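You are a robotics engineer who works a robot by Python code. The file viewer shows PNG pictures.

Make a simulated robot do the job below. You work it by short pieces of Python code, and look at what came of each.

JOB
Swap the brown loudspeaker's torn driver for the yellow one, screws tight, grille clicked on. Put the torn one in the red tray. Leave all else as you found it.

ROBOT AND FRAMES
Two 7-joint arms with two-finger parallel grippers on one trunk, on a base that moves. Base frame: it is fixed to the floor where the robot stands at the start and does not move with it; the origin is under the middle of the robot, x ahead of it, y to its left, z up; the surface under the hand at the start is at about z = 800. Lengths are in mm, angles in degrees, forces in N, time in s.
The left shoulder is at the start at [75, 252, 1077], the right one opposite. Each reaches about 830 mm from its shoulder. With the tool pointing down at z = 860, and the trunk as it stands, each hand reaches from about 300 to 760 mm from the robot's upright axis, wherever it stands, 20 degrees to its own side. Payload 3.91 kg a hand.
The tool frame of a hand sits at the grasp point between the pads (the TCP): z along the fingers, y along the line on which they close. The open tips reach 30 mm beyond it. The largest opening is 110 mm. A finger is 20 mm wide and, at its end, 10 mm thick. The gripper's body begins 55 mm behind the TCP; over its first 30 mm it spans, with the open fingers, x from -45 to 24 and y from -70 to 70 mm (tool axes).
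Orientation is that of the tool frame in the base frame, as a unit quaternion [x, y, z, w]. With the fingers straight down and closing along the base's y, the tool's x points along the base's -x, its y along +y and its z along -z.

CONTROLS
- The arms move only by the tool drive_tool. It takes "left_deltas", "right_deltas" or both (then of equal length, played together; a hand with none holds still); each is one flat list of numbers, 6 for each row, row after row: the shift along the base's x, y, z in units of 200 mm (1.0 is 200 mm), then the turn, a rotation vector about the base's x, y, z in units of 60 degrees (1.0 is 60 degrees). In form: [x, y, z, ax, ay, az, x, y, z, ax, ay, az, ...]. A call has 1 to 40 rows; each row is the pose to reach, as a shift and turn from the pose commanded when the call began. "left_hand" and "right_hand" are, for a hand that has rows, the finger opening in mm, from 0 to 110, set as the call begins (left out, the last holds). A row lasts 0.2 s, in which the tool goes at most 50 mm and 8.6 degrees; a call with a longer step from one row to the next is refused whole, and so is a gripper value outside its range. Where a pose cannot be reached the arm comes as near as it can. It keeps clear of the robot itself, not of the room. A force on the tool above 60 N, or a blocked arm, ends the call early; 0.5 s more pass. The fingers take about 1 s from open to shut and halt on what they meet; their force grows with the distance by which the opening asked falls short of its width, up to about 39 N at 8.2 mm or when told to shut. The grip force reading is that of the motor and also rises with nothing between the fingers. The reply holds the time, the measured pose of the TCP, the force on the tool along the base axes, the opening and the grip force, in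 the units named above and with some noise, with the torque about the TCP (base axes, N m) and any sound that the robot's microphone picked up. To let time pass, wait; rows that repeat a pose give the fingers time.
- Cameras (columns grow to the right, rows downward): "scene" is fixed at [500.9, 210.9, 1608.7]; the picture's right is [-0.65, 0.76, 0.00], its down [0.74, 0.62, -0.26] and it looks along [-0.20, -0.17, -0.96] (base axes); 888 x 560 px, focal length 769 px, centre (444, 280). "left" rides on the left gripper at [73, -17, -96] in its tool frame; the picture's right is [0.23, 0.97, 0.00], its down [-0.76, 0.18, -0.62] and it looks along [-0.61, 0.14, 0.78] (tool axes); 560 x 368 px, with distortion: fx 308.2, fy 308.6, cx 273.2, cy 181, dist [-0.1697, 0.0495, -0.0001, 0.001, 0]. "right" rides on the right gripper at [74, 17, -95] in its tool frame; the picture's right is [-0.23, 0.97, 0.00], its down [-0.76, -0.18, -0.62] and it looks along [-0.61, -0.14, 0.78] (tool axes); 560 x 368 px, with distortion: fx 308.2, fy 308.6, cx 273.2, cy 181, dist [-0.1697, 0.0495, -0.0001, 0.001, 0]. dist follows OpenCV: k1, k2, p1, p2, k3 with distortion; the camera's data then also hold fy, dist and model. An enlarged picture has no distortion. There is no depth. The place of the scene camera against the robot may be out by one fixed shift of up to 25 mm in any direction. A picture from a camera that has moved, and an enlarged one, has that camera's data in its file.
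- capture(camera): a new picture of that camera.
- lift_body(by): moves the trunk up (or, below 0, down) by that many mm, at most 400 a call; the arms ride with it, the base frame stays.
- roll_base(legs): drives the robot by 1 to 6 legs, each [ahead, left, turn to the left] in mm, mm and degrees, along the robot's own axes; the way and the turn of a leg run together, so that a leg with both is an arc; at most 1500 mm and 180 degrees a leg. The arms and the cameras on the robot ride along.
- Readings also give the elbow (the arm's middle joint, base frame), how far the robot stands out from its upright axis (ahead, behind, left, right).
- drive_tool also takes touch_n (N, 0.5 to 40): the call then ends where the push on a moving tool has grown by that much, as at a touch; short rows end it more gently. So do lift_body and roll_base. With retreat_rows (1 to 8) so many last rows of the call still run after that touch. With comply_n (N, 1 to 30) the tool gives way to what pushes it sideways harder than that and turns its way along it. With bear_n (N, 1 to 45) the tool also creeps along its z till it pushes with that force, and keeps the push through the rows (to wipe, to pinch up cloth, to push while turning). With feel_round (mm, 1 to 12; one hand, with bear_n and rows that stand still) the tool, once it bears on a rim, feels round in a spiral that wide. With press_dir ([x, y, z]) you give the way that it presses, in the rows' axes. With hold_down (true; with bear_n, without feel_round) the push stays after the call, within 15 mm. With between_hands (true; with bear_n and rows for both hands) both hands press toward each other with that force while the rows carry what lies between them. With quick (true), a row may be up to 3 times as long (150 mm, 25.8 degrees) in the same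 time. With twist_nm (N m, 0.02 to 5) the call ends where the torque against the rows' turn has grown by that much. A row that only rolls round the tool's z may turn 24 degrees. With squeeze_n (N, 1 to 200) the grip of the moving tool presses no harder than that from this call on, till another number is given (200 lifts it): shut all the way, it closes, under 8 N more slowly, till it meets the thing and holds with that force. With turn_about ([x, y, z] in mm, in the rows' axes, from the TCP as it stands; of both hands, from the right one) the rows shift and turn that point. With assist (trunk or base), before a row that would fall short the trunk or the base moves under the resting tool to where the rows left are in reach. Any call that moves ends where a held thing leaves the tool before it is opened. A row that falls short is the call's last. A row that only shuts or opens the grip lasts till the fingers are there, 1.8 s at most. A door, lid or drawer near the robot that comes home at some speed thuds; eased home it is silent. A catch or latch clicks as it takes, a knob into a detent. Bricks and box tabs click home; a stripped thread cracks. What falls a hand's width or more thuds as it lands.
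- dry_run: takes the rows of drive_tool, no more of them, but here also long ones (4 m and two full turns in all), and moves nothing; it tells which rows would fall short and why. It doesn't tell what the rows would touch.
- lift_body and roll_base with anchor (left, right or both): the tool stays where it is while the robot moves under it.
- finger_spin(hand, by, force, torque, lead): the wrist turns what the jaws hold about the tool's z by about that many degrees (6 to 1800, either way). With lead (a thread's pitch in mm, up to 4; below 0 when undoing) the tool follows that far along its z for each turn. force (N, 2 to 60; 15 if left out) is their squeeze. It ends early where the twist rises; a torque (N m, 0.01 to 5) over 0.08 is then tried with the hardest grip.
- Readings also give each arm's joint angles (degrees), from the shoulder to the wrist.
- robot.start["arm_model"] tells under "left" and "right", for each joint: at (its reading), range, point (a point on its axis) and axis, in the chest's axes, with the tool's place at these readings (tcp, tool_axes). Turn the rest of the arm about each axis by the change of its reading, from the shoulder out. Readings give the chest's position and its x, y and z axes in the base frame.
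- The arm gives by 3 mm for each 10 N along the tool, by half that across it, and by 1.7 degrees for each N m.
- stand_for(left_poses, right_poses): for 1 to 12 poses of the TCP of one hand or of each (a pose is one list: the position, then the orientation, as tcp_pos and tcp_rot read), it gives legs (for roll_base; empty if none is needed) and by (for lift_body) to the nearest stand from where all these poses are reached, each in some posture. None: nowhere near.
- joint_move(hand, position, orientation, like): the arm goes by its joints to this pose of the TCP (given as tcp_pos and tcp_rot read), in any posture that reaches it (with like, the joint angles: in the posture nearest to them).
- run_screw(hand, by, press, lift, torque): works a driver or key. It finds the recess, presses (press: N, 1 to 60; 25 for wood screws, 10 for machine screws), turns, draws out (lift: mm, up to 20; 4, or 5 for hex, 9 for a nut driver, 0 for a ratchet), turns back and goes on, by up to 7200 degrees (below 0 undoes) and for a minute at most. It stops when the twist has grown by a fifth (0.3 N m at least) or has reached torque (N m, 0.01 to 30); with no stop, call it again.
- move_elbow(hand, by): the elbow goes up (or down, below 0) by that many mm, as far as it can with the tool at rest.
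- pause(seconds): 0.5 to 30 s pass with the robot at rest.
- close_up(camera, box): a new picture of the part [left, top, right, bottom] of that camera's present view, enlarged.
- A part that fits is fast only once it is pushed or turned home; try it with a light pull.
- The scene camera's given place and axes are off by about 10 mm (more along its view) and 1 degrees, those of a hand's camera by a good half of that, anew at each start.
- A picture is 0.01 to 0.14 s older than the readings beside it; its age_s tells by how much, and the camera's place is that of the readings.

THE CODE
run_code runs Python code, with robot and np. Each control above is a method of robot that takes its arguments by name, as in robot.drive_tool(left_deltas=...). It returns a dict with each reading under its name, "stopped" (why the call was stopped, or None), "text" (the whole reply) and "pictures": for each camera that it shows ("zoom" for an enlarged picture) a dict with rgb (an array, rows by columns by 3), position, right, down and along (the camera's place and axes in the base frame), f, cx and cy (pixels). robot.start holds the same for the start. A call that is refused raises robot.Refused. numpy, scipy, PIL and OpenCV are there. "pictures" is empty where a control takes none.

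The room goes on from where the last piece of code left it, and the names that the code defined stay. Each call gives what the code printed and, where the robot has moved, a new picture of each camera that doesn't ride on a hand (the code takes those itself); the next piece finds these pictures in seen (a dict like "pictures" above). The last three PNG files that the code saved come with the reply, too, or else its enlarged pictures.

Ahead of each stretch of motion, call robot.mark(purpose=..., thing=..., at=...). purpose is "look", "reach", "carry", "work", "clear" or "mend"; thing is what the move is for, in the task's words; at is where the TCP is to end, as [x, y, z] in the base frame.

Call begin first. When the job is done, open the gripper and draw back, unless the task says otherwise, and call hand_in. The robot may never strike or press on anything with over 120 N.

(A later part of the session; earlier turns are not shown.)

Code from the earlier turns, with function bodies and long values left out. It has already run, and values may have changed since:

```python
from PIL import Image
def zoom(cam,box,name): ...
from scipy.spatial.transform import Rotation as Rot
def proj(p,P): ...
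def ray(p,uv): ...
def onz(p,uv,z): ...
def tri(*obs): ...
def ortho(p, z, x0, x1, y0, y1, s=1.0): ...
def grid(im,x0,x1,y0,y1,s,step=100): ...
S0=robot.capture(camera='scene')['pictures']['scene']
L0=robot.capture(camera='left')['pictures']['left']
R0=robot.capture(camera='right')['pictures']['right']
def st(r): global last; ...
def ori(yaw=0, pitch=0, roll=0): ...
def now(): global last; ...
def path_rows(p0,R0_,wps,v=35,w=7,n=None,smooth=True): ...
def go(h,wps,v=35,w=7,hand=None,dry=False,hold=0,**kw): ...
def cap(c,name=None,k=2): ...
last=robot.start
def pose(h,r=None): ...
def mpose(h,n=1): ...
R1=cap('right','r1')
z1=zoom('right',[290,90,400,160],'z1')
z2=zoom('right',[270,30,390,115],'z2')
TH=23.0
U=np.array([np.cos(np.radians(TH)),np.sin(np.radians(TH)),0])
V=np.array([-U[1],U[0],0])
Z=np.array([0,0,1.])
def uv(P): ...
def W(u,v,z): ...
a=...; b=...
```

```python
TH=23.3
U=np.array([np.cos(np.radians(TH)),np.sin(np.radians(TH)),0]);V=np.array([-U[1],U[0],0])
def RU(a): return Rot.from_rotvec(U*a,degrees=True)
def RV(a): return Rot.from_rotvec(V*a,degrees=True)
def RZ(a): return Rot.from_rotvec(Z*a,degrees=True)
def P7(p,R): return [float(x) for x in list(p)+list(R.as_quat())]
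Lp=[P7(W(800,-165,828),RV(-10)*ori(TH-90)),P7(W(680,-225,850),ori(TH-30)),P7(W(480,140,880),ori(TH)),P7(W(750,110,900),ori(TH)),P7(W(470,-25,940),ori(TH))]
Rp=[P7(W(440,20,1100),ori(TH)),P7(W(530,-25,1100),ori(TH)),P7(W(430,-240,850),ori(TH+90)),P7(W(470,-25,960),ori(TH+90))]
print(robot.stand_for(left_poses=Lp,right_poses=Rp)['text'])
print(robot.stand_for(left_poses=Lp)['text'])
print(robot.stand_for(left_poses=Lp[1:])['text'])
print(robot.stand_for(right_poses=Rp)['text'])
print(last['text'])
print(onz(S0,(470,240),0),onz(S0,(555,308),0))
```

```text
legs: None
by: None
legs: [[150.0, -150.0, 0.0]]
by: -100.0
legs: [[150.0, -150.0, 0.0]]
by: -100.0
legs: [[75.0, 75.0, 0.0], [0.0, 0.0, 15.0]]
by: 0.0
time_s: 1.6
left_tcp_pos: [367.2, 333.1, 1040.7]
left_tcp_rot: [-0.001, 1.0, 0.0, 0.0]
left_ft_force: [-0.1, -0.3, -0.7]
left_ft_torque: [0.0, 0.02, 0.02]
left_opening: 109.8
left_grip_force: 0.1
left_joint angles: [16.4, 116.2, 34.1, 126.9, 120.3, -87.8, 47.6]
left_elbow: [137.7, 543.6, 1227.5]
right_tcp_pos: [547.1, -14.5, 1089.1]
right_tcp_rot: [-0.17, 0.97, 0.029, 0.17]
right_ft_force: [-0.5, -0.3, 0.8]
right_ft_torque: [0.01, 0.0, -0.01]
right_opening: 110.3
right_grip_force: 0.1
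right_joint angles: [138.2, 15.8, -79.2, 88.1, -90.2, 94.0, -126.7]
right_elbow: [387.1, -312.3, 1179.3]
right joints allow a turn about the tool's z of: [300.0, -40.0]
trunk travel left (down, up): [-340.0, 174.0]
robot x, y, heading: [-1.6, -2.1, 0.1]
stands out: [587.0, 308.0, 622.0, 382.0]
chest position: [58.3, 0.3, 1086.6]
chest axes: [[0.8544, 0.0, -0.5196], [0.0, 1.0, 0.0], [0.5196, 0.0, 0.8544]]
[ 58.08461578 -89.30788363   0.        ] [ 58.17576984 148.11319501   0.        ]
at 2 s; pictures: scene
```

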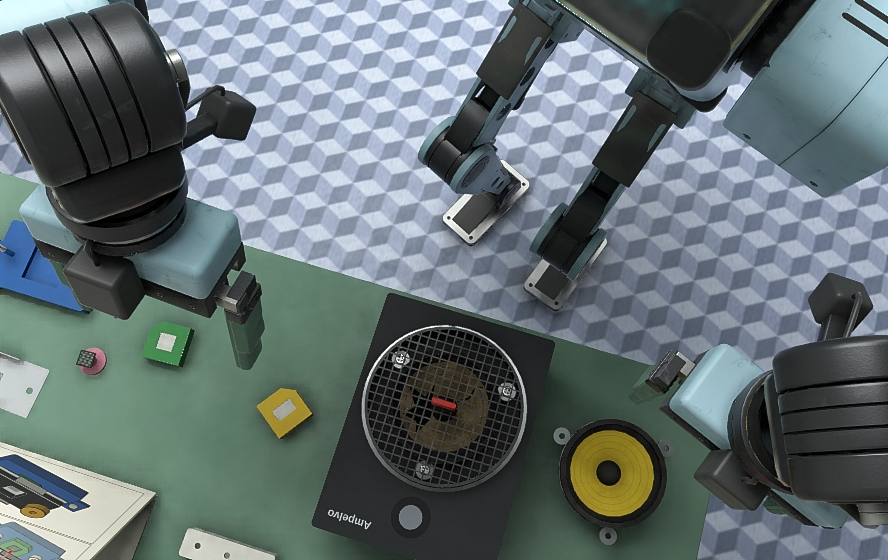

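```python
from scipy.optimize import least_squares
AM=robot.start['arm_model']
def rotm(a,t):
    K=np.array([[0,-a[2],a[1]],[a[2],0,-a[0]],[-a[1],a[0],0]]);return np.eye(3)+np.sin(t)*K+(1-np.cos(t))*K@K
def fk(h,q,pts=False):
    m=AM[h];R=np.eye(3);t=np.zeros(3);P=[];A=[]
    for i in range(7):
        a=np.array(m['axis'][i]);a=a/np.linalg.norm(a);p=np.array(m['point'][i])
        P.append(R@p+t);A.append(R@a)
        Ri=rotm(a,np.radians(q[i]-m['at'][i]))
        t=t+R@(p-Ri@p);R=R@Ri
    tcp=R@np.array(m['tcp'])+t;Rt=R@np.array(m['tool_axes']).T
    return (tcp,Rt,np.array(P),np.array(A)) if pts else (tcp,Rt)
def chest_of(r): return np.array(r['chest position']),np.array(r['chest axes']).T
cp,cR=chest_of(last)
p,Rm=fk('right',last['right_joint angles']);print(cp+cR@p,Rot.from_matrix(cR@Rm).as_quat())
def chest_at(u,v,hd,dz=0):
    Rh=RZ(hd).as_matrix()
    return W(u,v,0)+Rh@np.array([59.3,1.5,1086.2+dz]),Rh@np.array(robot.start['chest axes']).T
def ik(h,p,R,ch,q0,it=60):
    cp,cR=ch;pt=cR.T@(np.array(p)-cp);Rt=cR.T@R.as_matrix()
    lo,hi=np.array(AM[h]['range']).T;q=np.array(q0,float)
    for k in range(it):
        pp,RR,P,A=fk(h,q,True)
        e=np.r_[(pt-pp)/300,Rot.from_matrix(Rt@RR.T).as_rotvec()]
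        J=np.r_[np.cross(A,pp-P).T/300,A.T]
        Ji=J.T@np.linalg.inv(J@J.T+1e-3*np.eye(6))
        x=(q-(lo+hi)/2)/((hi-lo)/2)
        dq=Ji@e+(np.eye(7)-np.linalg.pinv(J)@J)@(-0.3*x**7)
        m=np.abs(dq).max()
        if m>0.4:dq*=0.4/m
        q=np.clip(q+np.degrees(dq),lo,hi)
    pp,RR,P,A=fk(h,q,True)
    err=np.linalg.norm(pt-pp)+3*np.degrees(Rot.from_matrix(Rt@RR.T).magnitude())
    return q,err,min((q-lo).min(),(hi-q).min()),cp+cR@P[3]
def best(h,p,R,ch):
    out=[]
    seeds=[AM[h]['at'],[100,40,60,90,90,-80,0] if h=='left' else [100,40,-60,90,-90,80,0],[130,15,70,85,85,-110,100] if h=='left' else [16,116,-34,127,-120,88,-47]]
    for s in seeds: out.append(ik(h,p,R,ch,s))
    return min(out,key=lambda o:(max(o[1],1),-o[2]))
tasks=[('L sd','left',W(800,-165,828),RV(-12)*ori(TH-90)),('L rack','left',W(675,-225,850),ori(TH-30)),('L new','left',W(480,140,880),ori(TH)),('L tray','left',W(750,110,880),ori(TH)),('L spk','left',W(470,-25,940),ori(TH)),
('R sd','right',W(800,-165,828),RV(-12)*ori(TH+90)),('R rack','right',W(675,-165,850),ori(TH)),('R rackhi','right',W(675,-165,1000),ori(TH-60)),('R s1','right',W(440,30,1090),ori(TH-60)),('R s2','right',W(530,-25,1090),ori(TH-60)),('R gput','right',W(430,-240,850),ori(TH-90)),('R tab','right',W(470,-25,960),ori(TH-90))]
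for stand in [(0,0,0,0),(90,-60,TH,0),(120,-60,TH,0),(120,-20,TH,0)]:
    ch=chest_at(*stand);print(stand)
    for n,h,p,R in tasks:
        q,e,m,el=best(h,p,R,ch);print('  ',n,np.round(q),round(e,1),round(m,1),uv(el))
```

```text
[ 547.39628495  -14.12173591 1088.1118367 ] [-0.17070331  0.97009131  0.02859385  0.17019288]
(0, 0, 0, 0)
   L sd [113.  -6. -40.   8.  29. -77. -54.] 61.1 6.2 [ 449.6   20.9 1048.8]
   L rack [117. -16. -52.   2.  49. -87.  11.] 25.6 0.0 [ 412.6  -27.6 1072.3]
   L new [-11. 117.  33. 132.  97. -68.  81.] 0.0 12.0 [ 403.5  417.2 1182. ]
   L tray [120.  42. -87.  59.  88. -90.  40.] 0.0 24.6 [ 494.7  283.2 1068.7]
   L spk [133.  42. -94. 118. 100. -89.  99.] 0.0 25.6 [ 490.5  282.9 1128.3]
   R sd [ 110.  -12.  -82.   29. -114.   75.  114.] 199.2 10.5 [ 298.9 -291.5 1019. ]
   R rack [ 118.  -23.  -87.    4.  -95.   86. -170.] 124.1 0.0 [ 303.5 -231.9 1057.4]
   R rackhi [131. -13. -83.  25. -91.  98. -99.] 116.9 9.7 [ 299.3 -286.5 1132.6]
   R s1 [151. -22. -86.  58. -62.  97. -60.] 0.0 0.6 [ 266.6 -219.6 1226.3]
   R s2 [148. -23. -92.  28. -65. 103. -83.] 88.7 0.0 [ 275.9 -219.9 1206.7]
   R gput [123.  21. -98.  99. -89.  82. -35.] 0.0 33.0 [ 230.1 -471.3 1082.3]
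   R tab [136. -14. -93.  71. -75.  88. -29.] 0.0 8.8 [ 296.  -279.9 1151.4]
(90, -60, 23.3, 0)
   L sd [114. -23. -51.   2.  36. -74. -55.] 148.5 0.0 [ 463.5   42.1 1054.3]
   L rack [120. -23. -63.   2.  62. -85.   6.] 217.4 0.0 [ 462.5   38.7 1080.6]
   L new [-32. 133.  59. 132.  96. -70.  79.] 0.0 12.5 [ 394.2  418.8 1170.8]
   L tray [121.  20. -91.  58.  90. -89.  38.] 0.0 25.9 [ 490.1  276.3 1074.6]
   L spk [134.  21. -92. 119. 101. -86.  98.] 0.0 25.2 [ 480.9  283.1 1144.4]
   R sd [ 115.    8.  -88.   45. -103.   76.  128.] 0.0 30.8 [ 498.1 -325.8 1038.2]
   R rack [ 122.   22.  -97.   80.  -88.   83. -122.] 0.0 31.8 [ 486.4 -406.7 1075.5]
   R rackhi [139.  20. -98.  76. -74.  92. -65.] 0.0 22.7 [ 474.8 -399.  1169. ]
   R s1 [149.  -1. -81.  94. -61.  95. -22.] 0.0 19.5 [ 457.2 -275.1 1236.5]
   R s2 [149.   7. -88.  87. -63.  97. -38.] 0.0 18.4 [ 462.1 -322.1 1231. ]
   R gput [-37. 136.  58. 140. -92.  68.   2.] 0.0 3.8 [ 409.4 -525.  1156.9]
   R tab [137.   9. -92. 108. -75.  86.   9.] 0.0 29.1 [ 487.8 -332.9 1164.4]
(120, -60, 23.3, 0)
   L sd [108. -16. -65.  29.  48. -83. -44.] 74.4 6.6 [ 502.2   73.3 1015.1]
   L rack [117. -23. -89.  29.  85. -88.  26.] 61.8 0.0 [ 490.1   35.8 1052.3]
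   L new [-31. 132.  58. 138.  95. -70.  84.] 0.0 6.5 [ 417.7  423.7 1174.1]
   L tray [123.  25. -93.  70.  92. -88.  45.] 0.0 27.2 [ 511.3  305.2 1080.6]
   L spk [134.  20. -92. 124. 102. -86. 103.] 0.0 20.0 [ 511.1  280.4 1147. ]
   R sd [ 114.   14.  -87.   59. -105.   79.  136.] 0.0 35.5 [ 523.8 -362.2 1033.7]
   R rack [ 122.   25.  -98.   88.  -89.   83. -117.] 0.0 32.1 [ 510.8 -423.6 1077.5]
   R rackhi [139.  24. -97.  85. -74.  92. -60.] 0.0 23.0 [ 498.4 -417.4 1170.7]
   R s1 [150.  -1. -79.  98. -60.  95. -16.] 0.0 19.9 [ 486.  -272.4 1238.1]
   R s2 [149.   8. -85.  93. -62.  96. -32.] 0.0 18.7 [ 491.2 -327.5 1232.2]
   R gput [121.  50. -98. 144. -98.  85.   6.] 15.8 0.0 [ 431.8 -547.6 1068.6]
   R tab [137.   8. -91. 113. -75.  86.  14.] 0.0 29.5 [ 517.5 -329.6 1166.2]
(120, -20, 23.3, 0)
   L sd [112. -23. -58.   7.  41. -77. -49.] 172.5 0.0 [ 491.4   80.  1042.5]
   L rack [-55. 147.  79.  82.  95. -79.  63.] 538.9 0.0 [ 491.4  390.  1086.6]
   L new [126.  45. -96. 136.  90. -86.  91.] 0.0 8.5 [ 453.3  446.7 1091.7]
   L tray [122.  19. -93.  67.  92. -88.  47.] 0.0 27.2 [ 520.3  315.7 1080.5]
   L spk [134.  13. -91. 118. 102. -85. 105.] 0.0 25.7 [ 519.3  279.1 1148.9]
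   R sd [ 114.   20.  -87.   63. -105.   78.  134.] 0.0 36.6 [ 517.2 -354.  1033.3]
   R rack [ 122.   31.  -97.   91.  -89.   83. -120.] 0.0 31.8 [ 497.7 -415.  1076.3]
   R rackhi [140.  29. -97.  88. -74.  93. -62.] 0.0 22.3 [ 486.6 -408.4 1167.4]
   R s1 [149.   5. -78. 105. -60.  95. -16.] 0.0 19.7 [ 489.4 -271.6 1236.4]
   R s2 [149.  15. -85.  99. -62.  97. -33.] 0.0 18.3 [ 487.6 -326.6 1229.9]
   R gput [118.  60. -96. 144. -98.  87.  -3.] 29.9 0.0 [ 385.8 -545.4 1061.2]
   R tab [137.  15. -90. 119. -75.  86.  13.] 0.0 24.5 [ 513.  -330.4 1164.4]
at 2 s; pictures: none, as the robot has not moved
```

```python
def ik2(h,p,R,ch,q0,mg=5):
    cp,cR=ch;pt=cR.T@(np.array(p)-cp);Rt=cR.T@R.as_matrix()
    lo,hi=np.array(AM[h]['range']).T
    def f(q):
        pp,RR=fk(h,q)
        x=(q-(lo+hi)/2)/((hi-lo)/2)
        return np.r_[pt-pp,200*Rot.from_matrix(Rt@RR.T).as_rotvec(),1.0*x**5]
    s=least_squares(f,np.clip(q0,lo+mg+.1,hi-mg-.1),bounds=(lo+mg,hi-mg),max_nfev=40)
    return s.x,np.linalg.norm(s.fun[:6])
SL=[135,15,-90,90,80,-90,0];SR=[135,15,-90,90,-80,90,-30]
tasks=[('R sd','right',W(800,-165,828),RV(-12)*ori(TH+90)),('R sd2','right',W(800,-165,828),RV(-12)*ori(TH-90)),('R rack','right',W(675,-230,850),ori(TH)),('R tray','right',W(745,110,870),ori(TH)),('R trayhi','right',W(720,100,990),ori(TH)),('R new','right',W(480,140,880),ori(TH)),('R newhi','right',W(480,140,1010),ori(TH)),('R gput','right',W(430,-240,850),ori(TH-90)),
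('L s1','left',W(440,-75,1100),ori(TH)),('L s2','left',W(530,-20,1100),ori(TH))]
for stand in [(110,0,TH,0),(110,40,TH,0),(130,40,TH,0),(130,70,TH,0)]:
    ch=chest_at(*stand);print(stand)
    for n,h,p,R in tasks:
        s=list(SL if h=='left' else SR)
        if n=='R sd': s[6]=130
        q,e=ik2(h,p,R,ch,s);print('  ',n,np.round(q),round(e,1))
```

```text
(110, 0, 23.3, 0)
   R sd [ 116.   20.  -91.   60. -101.   76.  131.] 0.0
   R sd2 [117.  20. -94.  60. -99.  74. -48.] 0.0
   R rack [ 123.   41.  -99.   91.  -89.   82. -130.] 0.0
   R tray [ 120.  -18.  -90.   30.  -92.   84. -132.] 23.0
   R trayhi [ 132.  -18.  -90.   30.  -82.   95. -131.] 10.0
   R new [127. -10. -96.  92. -85.  83. -79.] 0.0
   R newhi [143.  -9. -89.  87. -69.  89. -83.] 0.0
   R gput [ 142.   58. -122.  139.  -89.   74.  -13.] 25.3
   L s1 [150.   1. -78.  98. 120. -97. 102.] 0.0
   L s2 [150.  10. -86.  92. 118. -98.  85.] 0.0
(110, 40, 23.3, 0)
   R sd [ 116.   25.  -91.   62. -100.   75.  128.] 0.0
   R sd2 [117.  25. -93.  62. -99.  74. -51.] 0.0
   R rack [ 123.   46.  -98.   91.  -89.   83. -134.] 0.0
   R tray [ 120.  -18.  -90.   25.  -91.   88. -137.] 4.5
   R trayhi [ 135.  -12.  -98.   37.  -73.   94. -131.] 0.0
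   R new [128.  -3. -97. 100. -84.  82. -78.] 0.0
   R newhi [143.  -2. -88.  96. -69.  89. -82.] 0.0
   R gput [ 142.   69. -122.  139.  -90.   78.  -22.] 24.2
   L s1 [151.  -6. -79.  90. 119. -96. 100.] 0.0
   L s2 [150.   3. -86.  85. 118. -98.  85.] 0.0
(130, 40, 23.3, 0)
   R sd [ 115.   29.  -90.   70. -102.   76.  133.] 0.0
   R sd2 [ 117.   29.  -94.   70. -100.   74.  -47.] 0.0
   R rack [ 123.   48.  -98.   97.  -90.   83. -131.] 0.0
   R tray [ 121.  -13.  -95.   36.  -86.   87. -130.] 0.0
   R trayhi [ 137.   -8.  -99.   48.  -72.   92. -125.] 0.0
   R new [128.  -3. -97. 103. -85.  81. -74.] 0.0
   R newhi [143.  -2. -87.  99. -69.  88. -78.] 0.0
   R gput [ 147.   68. -128.  139.  -87.   76.  -23.] 38.4
   L s1 [151.  -7. -78.  93. 120. -96. 104.] 0.0
   L s2 [150.   3. -84.  89. 118. -97.  89.] 0.0
(130, 70, 23.3, 0)
   R sd [ 115.   32.  -90.   70. -101.   75.  130.] 0.0
   R sd2 [ 117.   32.  -93.   70. -100.   74.  -50.] 0.0
   R rack [ 123.   52.  -98.   96.  -90.   83. -135.] 0.0
   R tray [ 123.   -6.  -97.   46.  -84.   86. -128.] 0.0
   R trayhi [ 138.   -2.  -99.   55.  -71.   91. -124.] 0.0
   R new [129.   2. -97. 109. -85.  81. -74.] 0.0
   R newhi [143.   3. -87. 105. -69.  88. -78.] 0.0
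   R gput [ 146.   77. -126.  139.  -89.   80.  -30.] 34.2
   L s1 [152. -12. -79.  86. 120. -96. 102.] 0.0
   L s2 [150.  -2. -84.  83. 118. -97.  89.] 0.0
at 2 s; pictures: none, as the robot has not moved
```

```python
def campose(h,p,R):
    ref,rr=(R0,robot.start) if h=='right' else (L0,robot.start)
    p0,Rr=pose(h,rr);D=R*Rr.inv()
    c={k:v for k,v in ref.items() if k!='rgb'}
    c['position']=np.array(p)+D.apply(ref['position']-p0)
    for k in ['right','down','along']: c[k]=D.apply(ref[k])
    return c
for wp in [([520,40,1075],ori(10,14)),([515,55,1070],ori(5,13)),([505,70,1065],ori(15,12)),([520,40,1075],ori(20,20))]:
    print(proj(campose('right',*wp),[W(801,-32,805),W(796,-232,816)])[0].round())
zt=zoom('scene',[415,385,475,425],'z1')
zb=zoom('scene',[130,240,390,450],'z2')
```

```text
[[427. 122.]
 [310. 165.]]
[[435. 120.]
 [318. 171.]]
[[395. 151.]
 [278. 187.]]
[[391. 116.]
 [274. 146.]]
z1 (560, 888, 3) {'position': array([ 500.9,  210.9, 1608.7]), 'right': array([-0.6464,  0.763 ,  0.    ]), 'down': array([ 0.7359,  0.6234, -0.2642]), 'along': array([-0.2016, -0.1708, -0.9645]), 'f': 10770.1, 'cx': 430.0, 'cy': -1470.0, 'age_s': 0.089}
z2 (560, 888, 3) {'position': array([ 500.9,  210.9, 1608.7]), 'right': array([-0.6464,  0.763 ,  0.    ]), 'down': array([ 0.7359,  0.6234, -0.2642]), 'along': array([-0.2016, -0.1708, -0.9645]), 'f': 2051.4, 'cx': 934.7, 'cy': 106.7, 'age_s': 0.089}
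at 2 s; pictures: z1.png, z2.png
```

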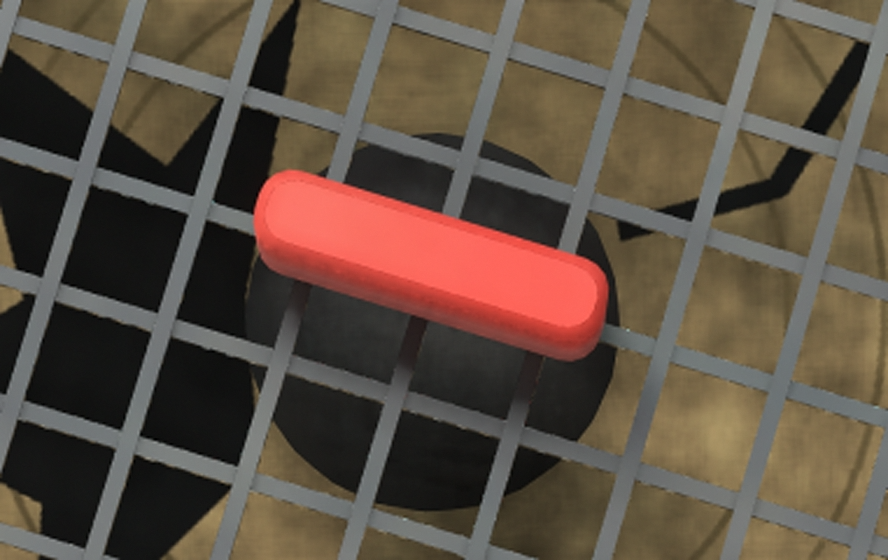

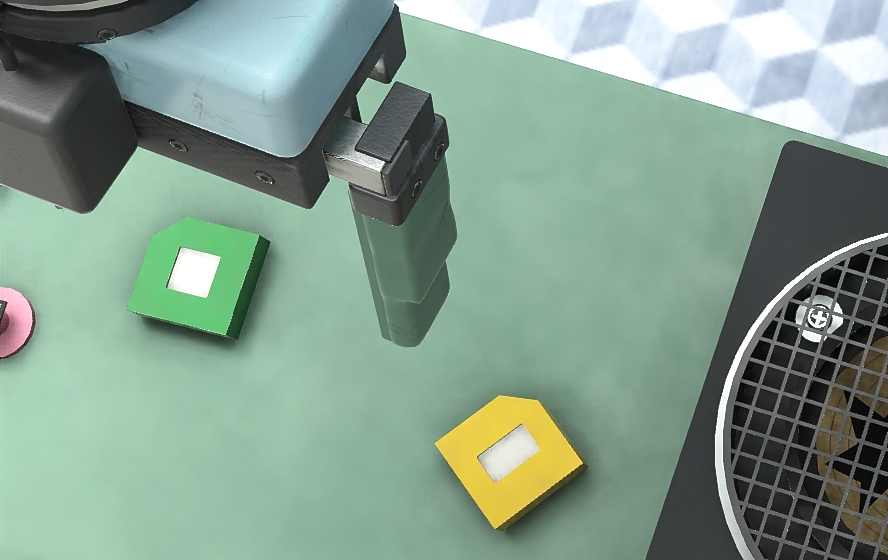

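```python
robot.mark(purpose='reach',thing='grille tab',at=[448,165,960])
r=go('right',[([520,40,1075],ori(8,14))],hand=36)
R2=cap('right','r1')
zs=zoom('right',[380,80,470,150],'z1')
zr2=zoom('right',[270,30,450,190],'z2')
```

```text
t=2.5 stopped=None
left: pos [367.2, 333.0, 1040.8] rot [-0.001, 1.0, 0.0, 0.001] F [-0.2, -0.3, 0.5] T [-0.03, -0.01, 0.02] open 109.8 grip 0.0 J [16.4, 116.2, 34.1, 126.9, 120.3, -87.8, 47.6]
right: pos [519.4, 39.6, 1075.3] rot [-0.068, 0.99, 0.009, 0.125] F [-0.9, 0.1, 0.6] T [0.04, 0.01, -0.04] open 36.4 grip 0.1 J [138.9, 5.6, -80.7, 82.2, -87.5, 98.1, -110.5]
  > right joints allow a turn about the tool's z of: [280.0, -60.0]
z1 (369, 560, 3) {'position': array([ 422.6,   42.1, 1149.8]), 'right': array([0.0842, 0.9948, 0.0564]), 'down': array([ 0.6004, -0.0958,  0.7939]), 'along': array([ 0.7953, -0.033 , -0.6053]), 'f': 1450.4, 'cx': -481.8, 'cy': 517.9, 'age_s': 0.106}
z2 (369, 560, 3) {'position': array([ 422.6,   42.1, 1149.8]), 'right': array([0.0842, 0.9948, 0.0564]), 'down': array([ 0.6004, -0.0958,  0.7939]), 'along': array([ 0.7953, -0.033 , -0.6053]), 'f': 647.7, 'cx': 79.1, 'cy': 348.9, 'age_s': 0.106}
at 2 s; pictures: scene, r1.png, z1.png, z2.png
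```

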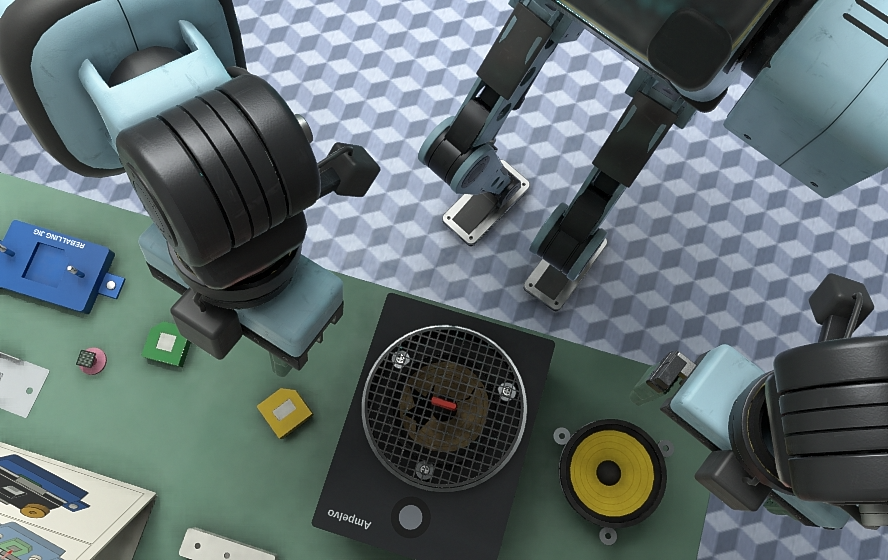

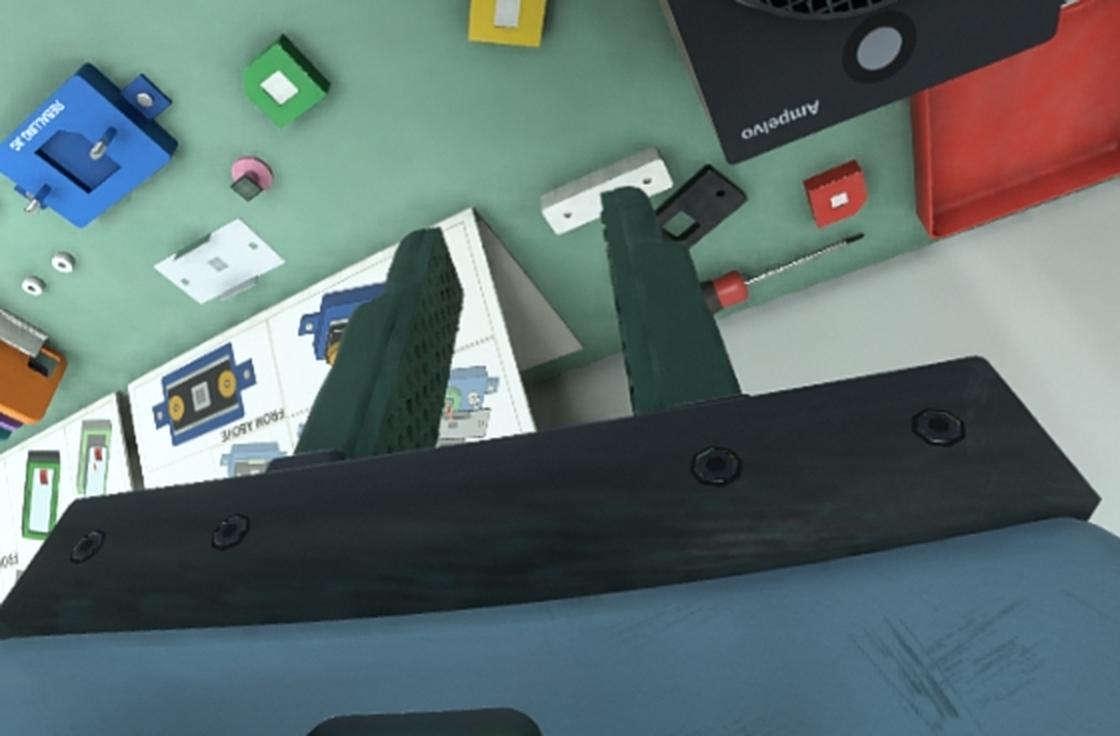

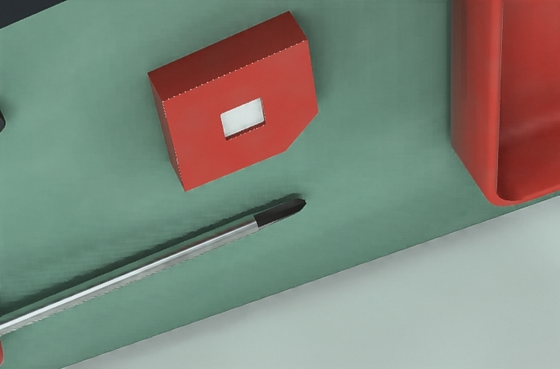

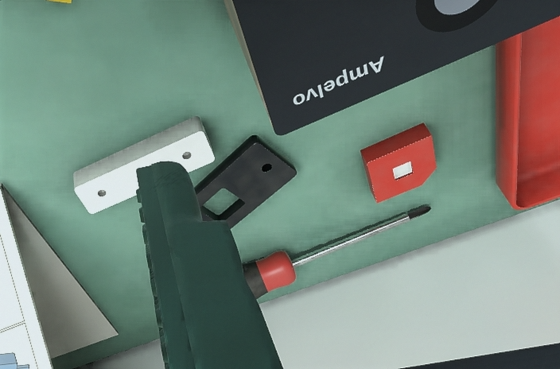

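```python
zs2=zoom('right',[415,108,440,128],'z1')
for n,obs in {
 'green':[(R0,(220,115.5)),(R2,(140,43.5))],
 'pin':[(R0,(156.5,124.5)),(R2,(73,50))],
 'stencil':[(R0,(183.5,202)),(R1,(91.5,67)),(R2,(110,131.5))],
 'red':[(R0,(491,147.5)),(R1,(417.5,84)),(R2,(419.5,100))],
 'hole1':[(R0,(357,168)),(R1,(292,68.3)),(R2,(284,107.3))],
 'tweeter':[(R0,(515.5,66.5)),(R1,(476.5,11)),(R2,(439.5,23.5))],
 'easel':[(R0,(309.5,168.5)),(R1,(243.5,57)),(R2,(236,104))]}.items():
    X,e=tri(*obs);print(n,X.round(1),uv(X),e)
```

```text
z1 (369, 560, 3) {'position': array([ 422.6,   42.1, 1149.8]), 'right': array([0.0842, 0.9948, 0.0564]), 'down': array([ 0.6004, -0.0958,  0.7939]), 'along': array([ 0.7953, -0.033 , -0.6053]), 'f': 4115.9, 'cx': -1886.9, 'cy': 1069.0, 'age_s': 0.106}
green [ 583.5 -112.2  802. ] [ 491.6 -333.9  802. ] [0.76, 0.76]
pin [ 578.1 -203.4  795.3] [ 450.5 -415.5  795.3] [1.2, 1.2]
stencil [ 732.2 -233.2  779.3] [ 580.3 -503.8  779.3] [1.44, 0.72, 0.72]
red [713.  254.6 805.4] [755.5 -48.2 805.4] [1.68, 1.08, 0.69]
hole1 [704.7  53.2 806.3] [ 668.3 -229.9  806.3] [0.87, 0.59, 0.3]
tweeter [549.8 195.4 895.6] [582.3 -38.  895.6] [1.68, 1.08, 0.8]
easel [695.6 -14.  799.3] [ 633.3 -288.   799.3] [0.94, 0.92, 0.18]
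at 2 s; pictures: z1.png
```

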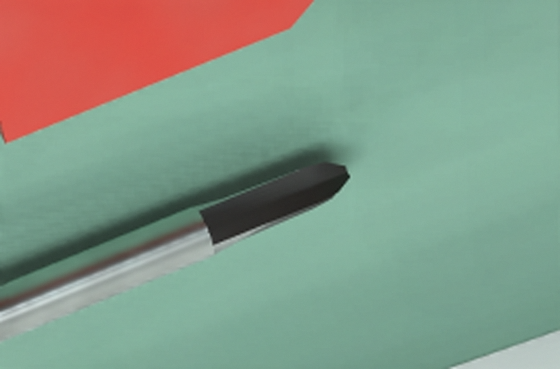

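```python
def go2(L,R,v=35,w=7,dry=False,hold=0,**kw):
    pl=pose('left');pr=pose('right')
    n=max(len(path_rows(*pl,L,v,w)),len(path_rows(*pr,R,v,w)))//6
    a=dict(left_deltas=path_rows(*pl,L,v,w,n),right_deltas=path_rows(*pr,R,v,w,n))
    for k in a: a[k]+=a[k][-6:]*hold
    if dry:
        r=robot.dry_run(**a);print(r['text']);return r
    r=robot.drive_tool(**a,**kw);st(r);return r
wp=([455,120,1040],ori(-35,2))
print(proj(campose('right',*wp),[448,165,940])[0])
wp=([445,140,1030],ori(-45,0))
print(proj(campose('right',*wp),[448,165,940])[0])
wp=([430,130,1035],ori(-35,0))
print(proj(campose('right',*wp),[448,165,940])[0])
r=go2([([375,410,1070],None)],[wp],dry=True)
if 'every row' in r['text']:
    r=go2([([375,410,1070],None)],[wp])
    R3=cap('right','r1')
```

```text
[314.70875627  17.06097015]
[300.06754009  57.65150323]
[332.82838989  64.83625388]
every row is in reach
t=4.5 stopped=None
left: pos [375.4, 408.9, 1069.6] rot [-0.001, 1.0, -0.001, 0.001] F [0.3, -0.6, -0.2] T [0.02, 0.0, 0.0] open 109.8 grip 0.1 J [23.6, 107.9, 30.6, 117.1, 116.5, -100.7, 35.7]
right: pos [430.5, 130.4, 1033.8] rot [0.3, 0.954, 0.0, -0.003] F [-0.3, -0.5, -0.9] T [0.0, 0.04, -0.01] open 36.4 grip 0.0 J [136.2, -9.3, -80.9, 75.5, -76.9, 99.8, -58.1]
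  > left joints allow a turn about the tool's z of: [210.0, -160.0]
  > right joints allow a turn about the tool's z of: [240.0, -110.0]
at 4 s; pictures: scene, r1.png
```

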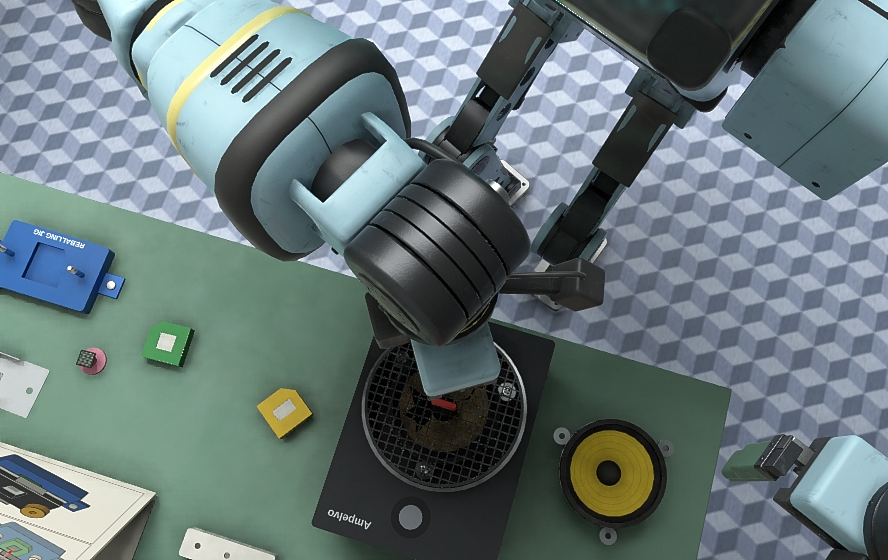

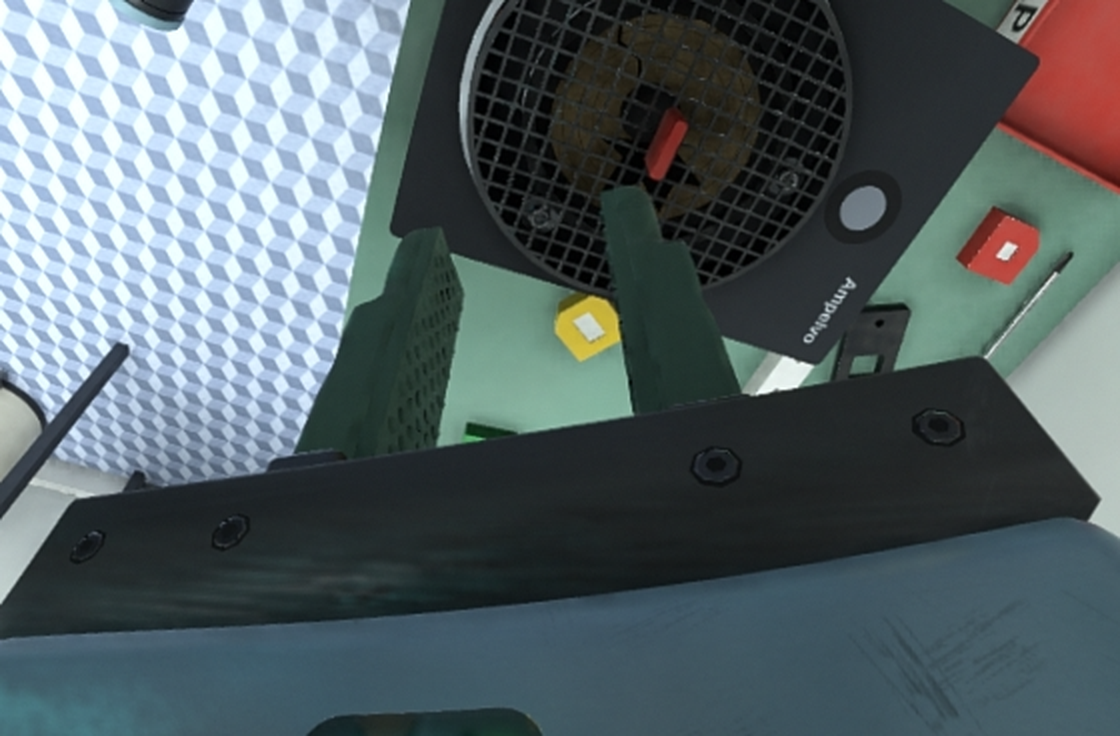

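```python
R3a=zoom('right',[290,40,380,110],'z1')
R3b=zoom('right',[170,80,350,200],'z2')
R3c=zoom('right',[380,20,545,190],'z3')
L1=cap('left')
S1=cap('scene')
```

```text
z1 (369, 560, 3) {'position': array([ 380.1,  185. , 1130. ]), 'right': array([ 0.7437,  0.6686, -0.0037]), 'down': array([ 0.5272, -0.5829,  0.6183]), 'along': array([ 0.4111, -0.4617, -0.786 ]), 'f': 1470.0, 'cx': -29.9, 'cy': 710.3, 'age_s': 0.082}
z2 (369, 560, 3) {'position': array([ 380.1,  185. , 1130. ]), 'right': array([ 0.7437,  0.6686, -0.0037]), 'down': array([ 0.5272, -0.5829,  0.6183]), 'along': array([ 0.4111, -0.4617, -0.786 ]), 'f': 916.0, 'cx': 322.1, 'cy': 311.5, 'age_s': 0.082}
z3 (369, 560, 3) {'position': array([ 380.1,  185. , 1130. ]), 'right': array([ 0.7437,  0.6686, -0.0037]), 'down': array([ 0.5272, -0.5829,  0.6183]), 'along': array([ 0.4111, -0.4617, -0.786 ]), 'f': 577.7, 'cx': -69.0, 'cy': 349.9, 'age_s': 0.082}
at 4 s; pictures: z1.png, z2.png, z3.png
```

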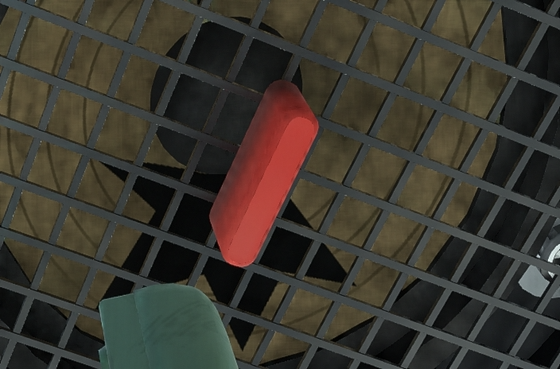

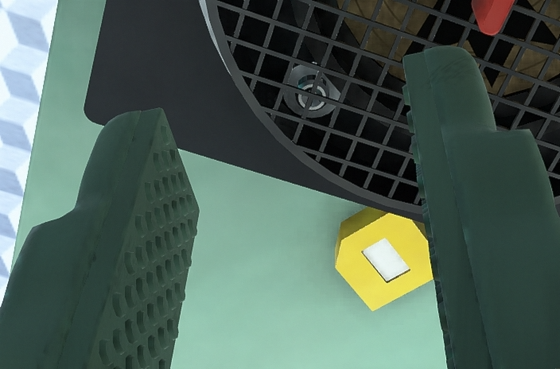

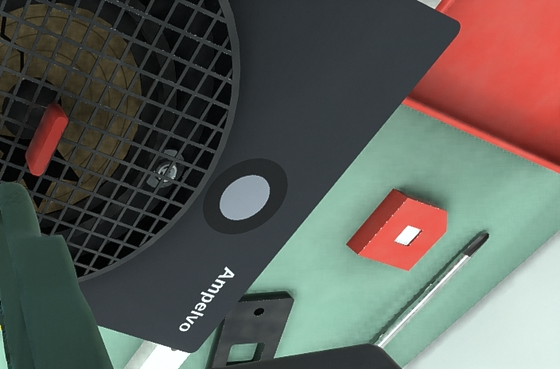

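```python
CAL={'scene':np.zeros(6),'left':np.zeros(6),'right':np.zeros(6)}
def cor(cam,p,x=None):
    x=CAL[cam] if x is None else x
    A=np.stack([p['right'],p['down'],p['along']],1)
    B=A@Rot.from_rotvec(x[3:],degrees=True).as_matrix()
    c=dict(p);c['position']=p['position']+A@x[:3];c['right'],c['down'],c['along']=B.T
    return c
OBS=[]
def ob(name,cam,p,uv_,s=1.0): OBS.append((name,cam,{k:v for k,v in p.items() if k!='rgb'},np.array(uv_,float),s))
FIX={}
def BA(show=True):
    global PT
    names=sorted({o[0] for o in OBS if sum(q[0]==o[0] for q in OBS)>=2 or o[0] in FIX})
    X0=[]
    for n in names:
        oo=[(cor(o[1],o[2]),o[3]) for o in OBS if o[0]==n]
        X0.append(tri(*oo)[0] if len(oo)>1 and n not in FIX else np.array(FIX[n][0],float))
    cams=['scene','left','right']
    pri=np.r_[[12,12,18,1,1,1],[4,4,5,.6,.6,.6],[4,4,5,.6,.6,.6]]
    use=[o for o in OBS if o[0] in names]
    def f(x):
        out=[x[:18]/pri]
        for n,c,p,q,s in use:
            i=cams.index(c);j=names.index(n)
            pr,z=proj(cor(c,p,x[6*i:6*i+6]),x[18+3*j:21+3*j])
            sig=np.hypot(s,(0.25/abs(z)+0.0007)*p['f'] if c!='scene' else 0)
            out.append((pr-q)/sig)
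        for n,(P,s) in FIX.items():
            if n in names:
                j=names.index(n);out.append((x[18+3*j:21+3*j]-np.array(P))/np.array(s))
        return np.concatenate(out)
    sol=least_squares(f,np.r_[np.concatenate([CAL[c] for c in cams]),np.concatenate(X0)],loss='soft_l1',max_nfev=30)
    sd=np.sqrt(np.diag(np.linalg.pinv(sol.jac.T@sol.jac)))
    for i,c in enumerate(cams):
        CAL[c]=sol.x[6*i:6*i+6];print(c,CAL[c].round(2),sd[6*i:6*i+6].round(2))
    PT={n:sol.x[18+3*j:21+3*j] for j,n in enumerate(names)}
    res=sol.fun[18:18+2*len(use)].reshape(-1,2)
    if show:
        for j,n in enumerate(names): print(n,PT[n].round(1),uv(PT[n]),sd[18+3*j:21+3*j].round(1),[round(float(np.linalg.norm(r)),1) for o,r in zip(use,res) if o[0]==n])
for n,obs in {
 'green':[(R0,(220,115.5)),(R2,(140,43.5))],
 'pin':[(R0,(156.5,124.5)),(R2,(73,50))],
 'stencil':[(R0,(183.5,202)),(R1,(91.5,67)),(R2,(110,131.5))],
 'red':[(R0,(491,147.5)),(R1,(417.5,84))],
 'hole1':[(R0,(357,168))],'hole2':[(R0,(376,158))],
 'yellow':[(R0,(327.5,71))],
 'tweeter':[(R0,(515.5,66.5)),(R1,(476.5,11)),(R2,(439.5,23.5))],
 'easel':[(R0,(309.5,168.5)),(R1,(243.5,57)),(R2,(236,104))]}.items():
    for p,q in obs: ob(n,'right',p,q,0.7)
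R1z=dict(R1);R1z.update(f=1202.0,fy=1202.0,cx=43.5,cy=628.1,dist=None)
R1s=dict(R1);R1s.update(f=1493.0,fy=1493.0,cx=-81.3,cy=465.2,dist=None)
ob('hole1','right',R1z,(119,180));ob('hole2','right',R1z,(205,156.5));ob('hole3','right',R1z,(293,132.5));ob('bhole','right',R1z,(418,183.5))
ob('hole1','right',zr2,(102,193));ob('hole3','right',zr2,(186.5,155.5));ob('bhole','right',zr2,(266,167.5))
ob('red','right',zs,(242.5,119.5),1.5);ob('red','right',R3c,(408,235.5));ob('bhole','right',R3c,(259,311.5))
ob('tweeter','right',R3c,(245,197.5));ob('yellow','right',R3b,(385.5,260.5));ob('sdtip','right',zs2,(348,170),3);ob('sdtip','right',R3c,(487,232))
ob('tab','right',R3a,(270,190),2.5);ob('tab','scene',zt,(432,257),3)
ob('sA','right',R3b,(311,95),2);ob('sC','right',R3c,(168,171),1.5)
def sz(f,cx,cy): d=dict(S0);d.update(f=f,cx=cx,cy=cy);return d
ob('sA','scene',sz(11337.0,1092.4,-884.2),(450,277),3);ob('sB','scene',sz(11966.8,-551.6,-1462.2),(431,267),3);ob('sC','scene',sz(11966.8,739.6,-2675.6),(441,275),3)
ob('yellow','scene',zb,(508.5,453.5));ob('green','scene',zb,(194,272.5));ob('tweeter','scene',S0,(410,517),.6)
ob('hole1','scene',S0,(197,546),.6);ob('hole2','scene',S0,(227.5,555.5),.6);ob('pin','scene',S0,(111,285),.7);ob('easel','scene',S0,(156.5,493),1)
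BA()
```

```text
scene [-10.98  11.34  16.76  -0.3    0.29   0.71] [6.25 6.26 6.52 0.44 0.53 0.39]
left [-0.  0. -0. -0. -0. -0.] [4.  4.  5.  0.6 0.6 0.6]
right [ 4.55  2.95 -0.45  0.34  0.09  0.28] [2.5  2.99 1.89 0.33 0.38 0.25]
bhole [704.2 170.4 800.2] [ 714.1 -122.   800.2] [1.8 1.4 5. ] [0.5, 1.3, 0.4]
easel [698.6  -8.6 796.1] [ 638.2 -284.2  796.1] [2.2 2.3 5.2] [0.1, 0.7, 0.4, 0.2]
green [ 583.9 -106.3  802.7] [ 494.2 -328.6  802.7] [2.8 2.9 6.2] [0.5, 0.3, 0.2]
hole1 [706.5  59.2 805.6] [ 672.3 -225.1  805.6] [1.7 1.9 4.8] [0.3, 1.1, 0.5, 0.4]
hole2 [694.3  87.6 806. ] [ 672.3 -194.2  806. ] [1.5 1.7 4.6] [0.8, 0.1, 0.4]
hole3 [679.1 113.2 811.9] [ 668.5 -164.7  811.9] [3.3 2.3 5.8] [0.2, 0.3]
pin [ 578.  -197.6  796.3] [ 452.7 -410.1  796.3] [3.6 4.3 7.7] [0.6, 0.7, 0.3]
red [715.2 261.6 805.6] [760.3 -42.6 805.6] [2.2 1.4 5.3] [0.5, 0.8, 0.8, 0.3]
sA [451.9 107.1 904.9] [457.4 -80.4 904.9] [1.9 2.  4.3] [0.3, 0.1]
sC [512.1 185.9 906.6] [543.8 -31.8 906.6] [1.2 1.6 4. ] [0.4, 0.1]
sdtip [759.2 298.2 796.9] [815.3 -26.4 796.9] [3.5 1.9 6.2] [0.6, 0.6]
stencil [ 733.3 -229.1  776.7] [ 582.9 -500.5  776.7] [ 8.7  6.7 11. ] [0.5, 0.1, 0.6]
tab [459.7 164.2 931.5] [487.1 -31.  931.5] [1.6 1.8 4.1] [0.4, 0.1]
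tweeter [550.5 201.2 898.5] [585.2 -33.  898.5] [0.8 1.4 3.7] [0.9, 0.8, 1.4, 0.6, 0.2]
yellow [557.5  35.4 803. ] [ 526. -188.  803.] [1.8 1.8 4.5] [0.4, 0.2, 0.2]
at 4 s; pictures: none, as the robot has not moved
```

```python
pR,RR=pose('right')
c=cor('right',R3b)
print(proj(c,pR+RR.apply([[8,-18.2,30],[-8,-18.2,30],[8,18.2,30],[-8,18.2,30]]))[0].round())
print(proj(R3b,pR+RR.apply([[8,-18.2,30],[-8,-18.2,30],[8,18.2,30],[-8,18.2,30]]))[0].round())
a=onz(cor('scene',zt),(290,178),931);b=onz(cor('scene',zt),(580,262),931);print(np.degrees(np.arctan2(*(b-a)[[1,0]])))
r=go('right',[([459.7,164.2,985],ori(TH-90))],hand=26)
R4=cap('right','r1')
R4a=zoom('right',[220,50,340,150],'z1')
```

```text
[[175. 154.]
 [206. 237.]
 [404. 104.]
 [421. 194.]]
[[205. 166.]
 [235. 249.]
 [437. 118.]
 [452. 207.]]
113.45916835931733
t=5.9 stopped=None
left: pos [375.4, 408.6, 1069.6] rot [-0.001, 1.0, 0.0, 0.001] F [-0.1, -0.1, 0.1] T [-0.04, -0.04, 0.01] open 109.8 grip 0.1 J [23.5, 108.0, 30.6, 117.1, 116.5, -100.6, 35.8]
right: pos [441.3, 142.6, 1015.9] rot [0.402, 0.916, 0.0, 0.0] F [0.0, 0.2, -0.6] T [-0.04, -0.03, 0.02] open 26.4 grip 0.1 J [128.8, -12.8, -75.4, 71.4, -86.9, 104.5, -47.0]
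  > right hand out of reach, approached as far as the arm can: row 3 (row 3: the arm would meet the robot's body; short by 7.0 mm and 3.0 degrees)
  > right joints allow a turn about the tool's z of: [30.0, -120.0]
z1 (369, 560, 3) {'position': array([ 404.7,  207.3, 1110.5]), 'right': array([ 8.710e-01,  4.912e-01, -5.000e-04]), 'down': array([ 0.3845, -0.6812,  0.6231]), 'along': array([ 0.3056, -0.5429, -0.7822]), 'f': 1083.2, 'cx': 255.1, 'cy': 477.8, 'age_s': 0.084}
at 6 s; pictures: scene, r1.png, z1.png
```

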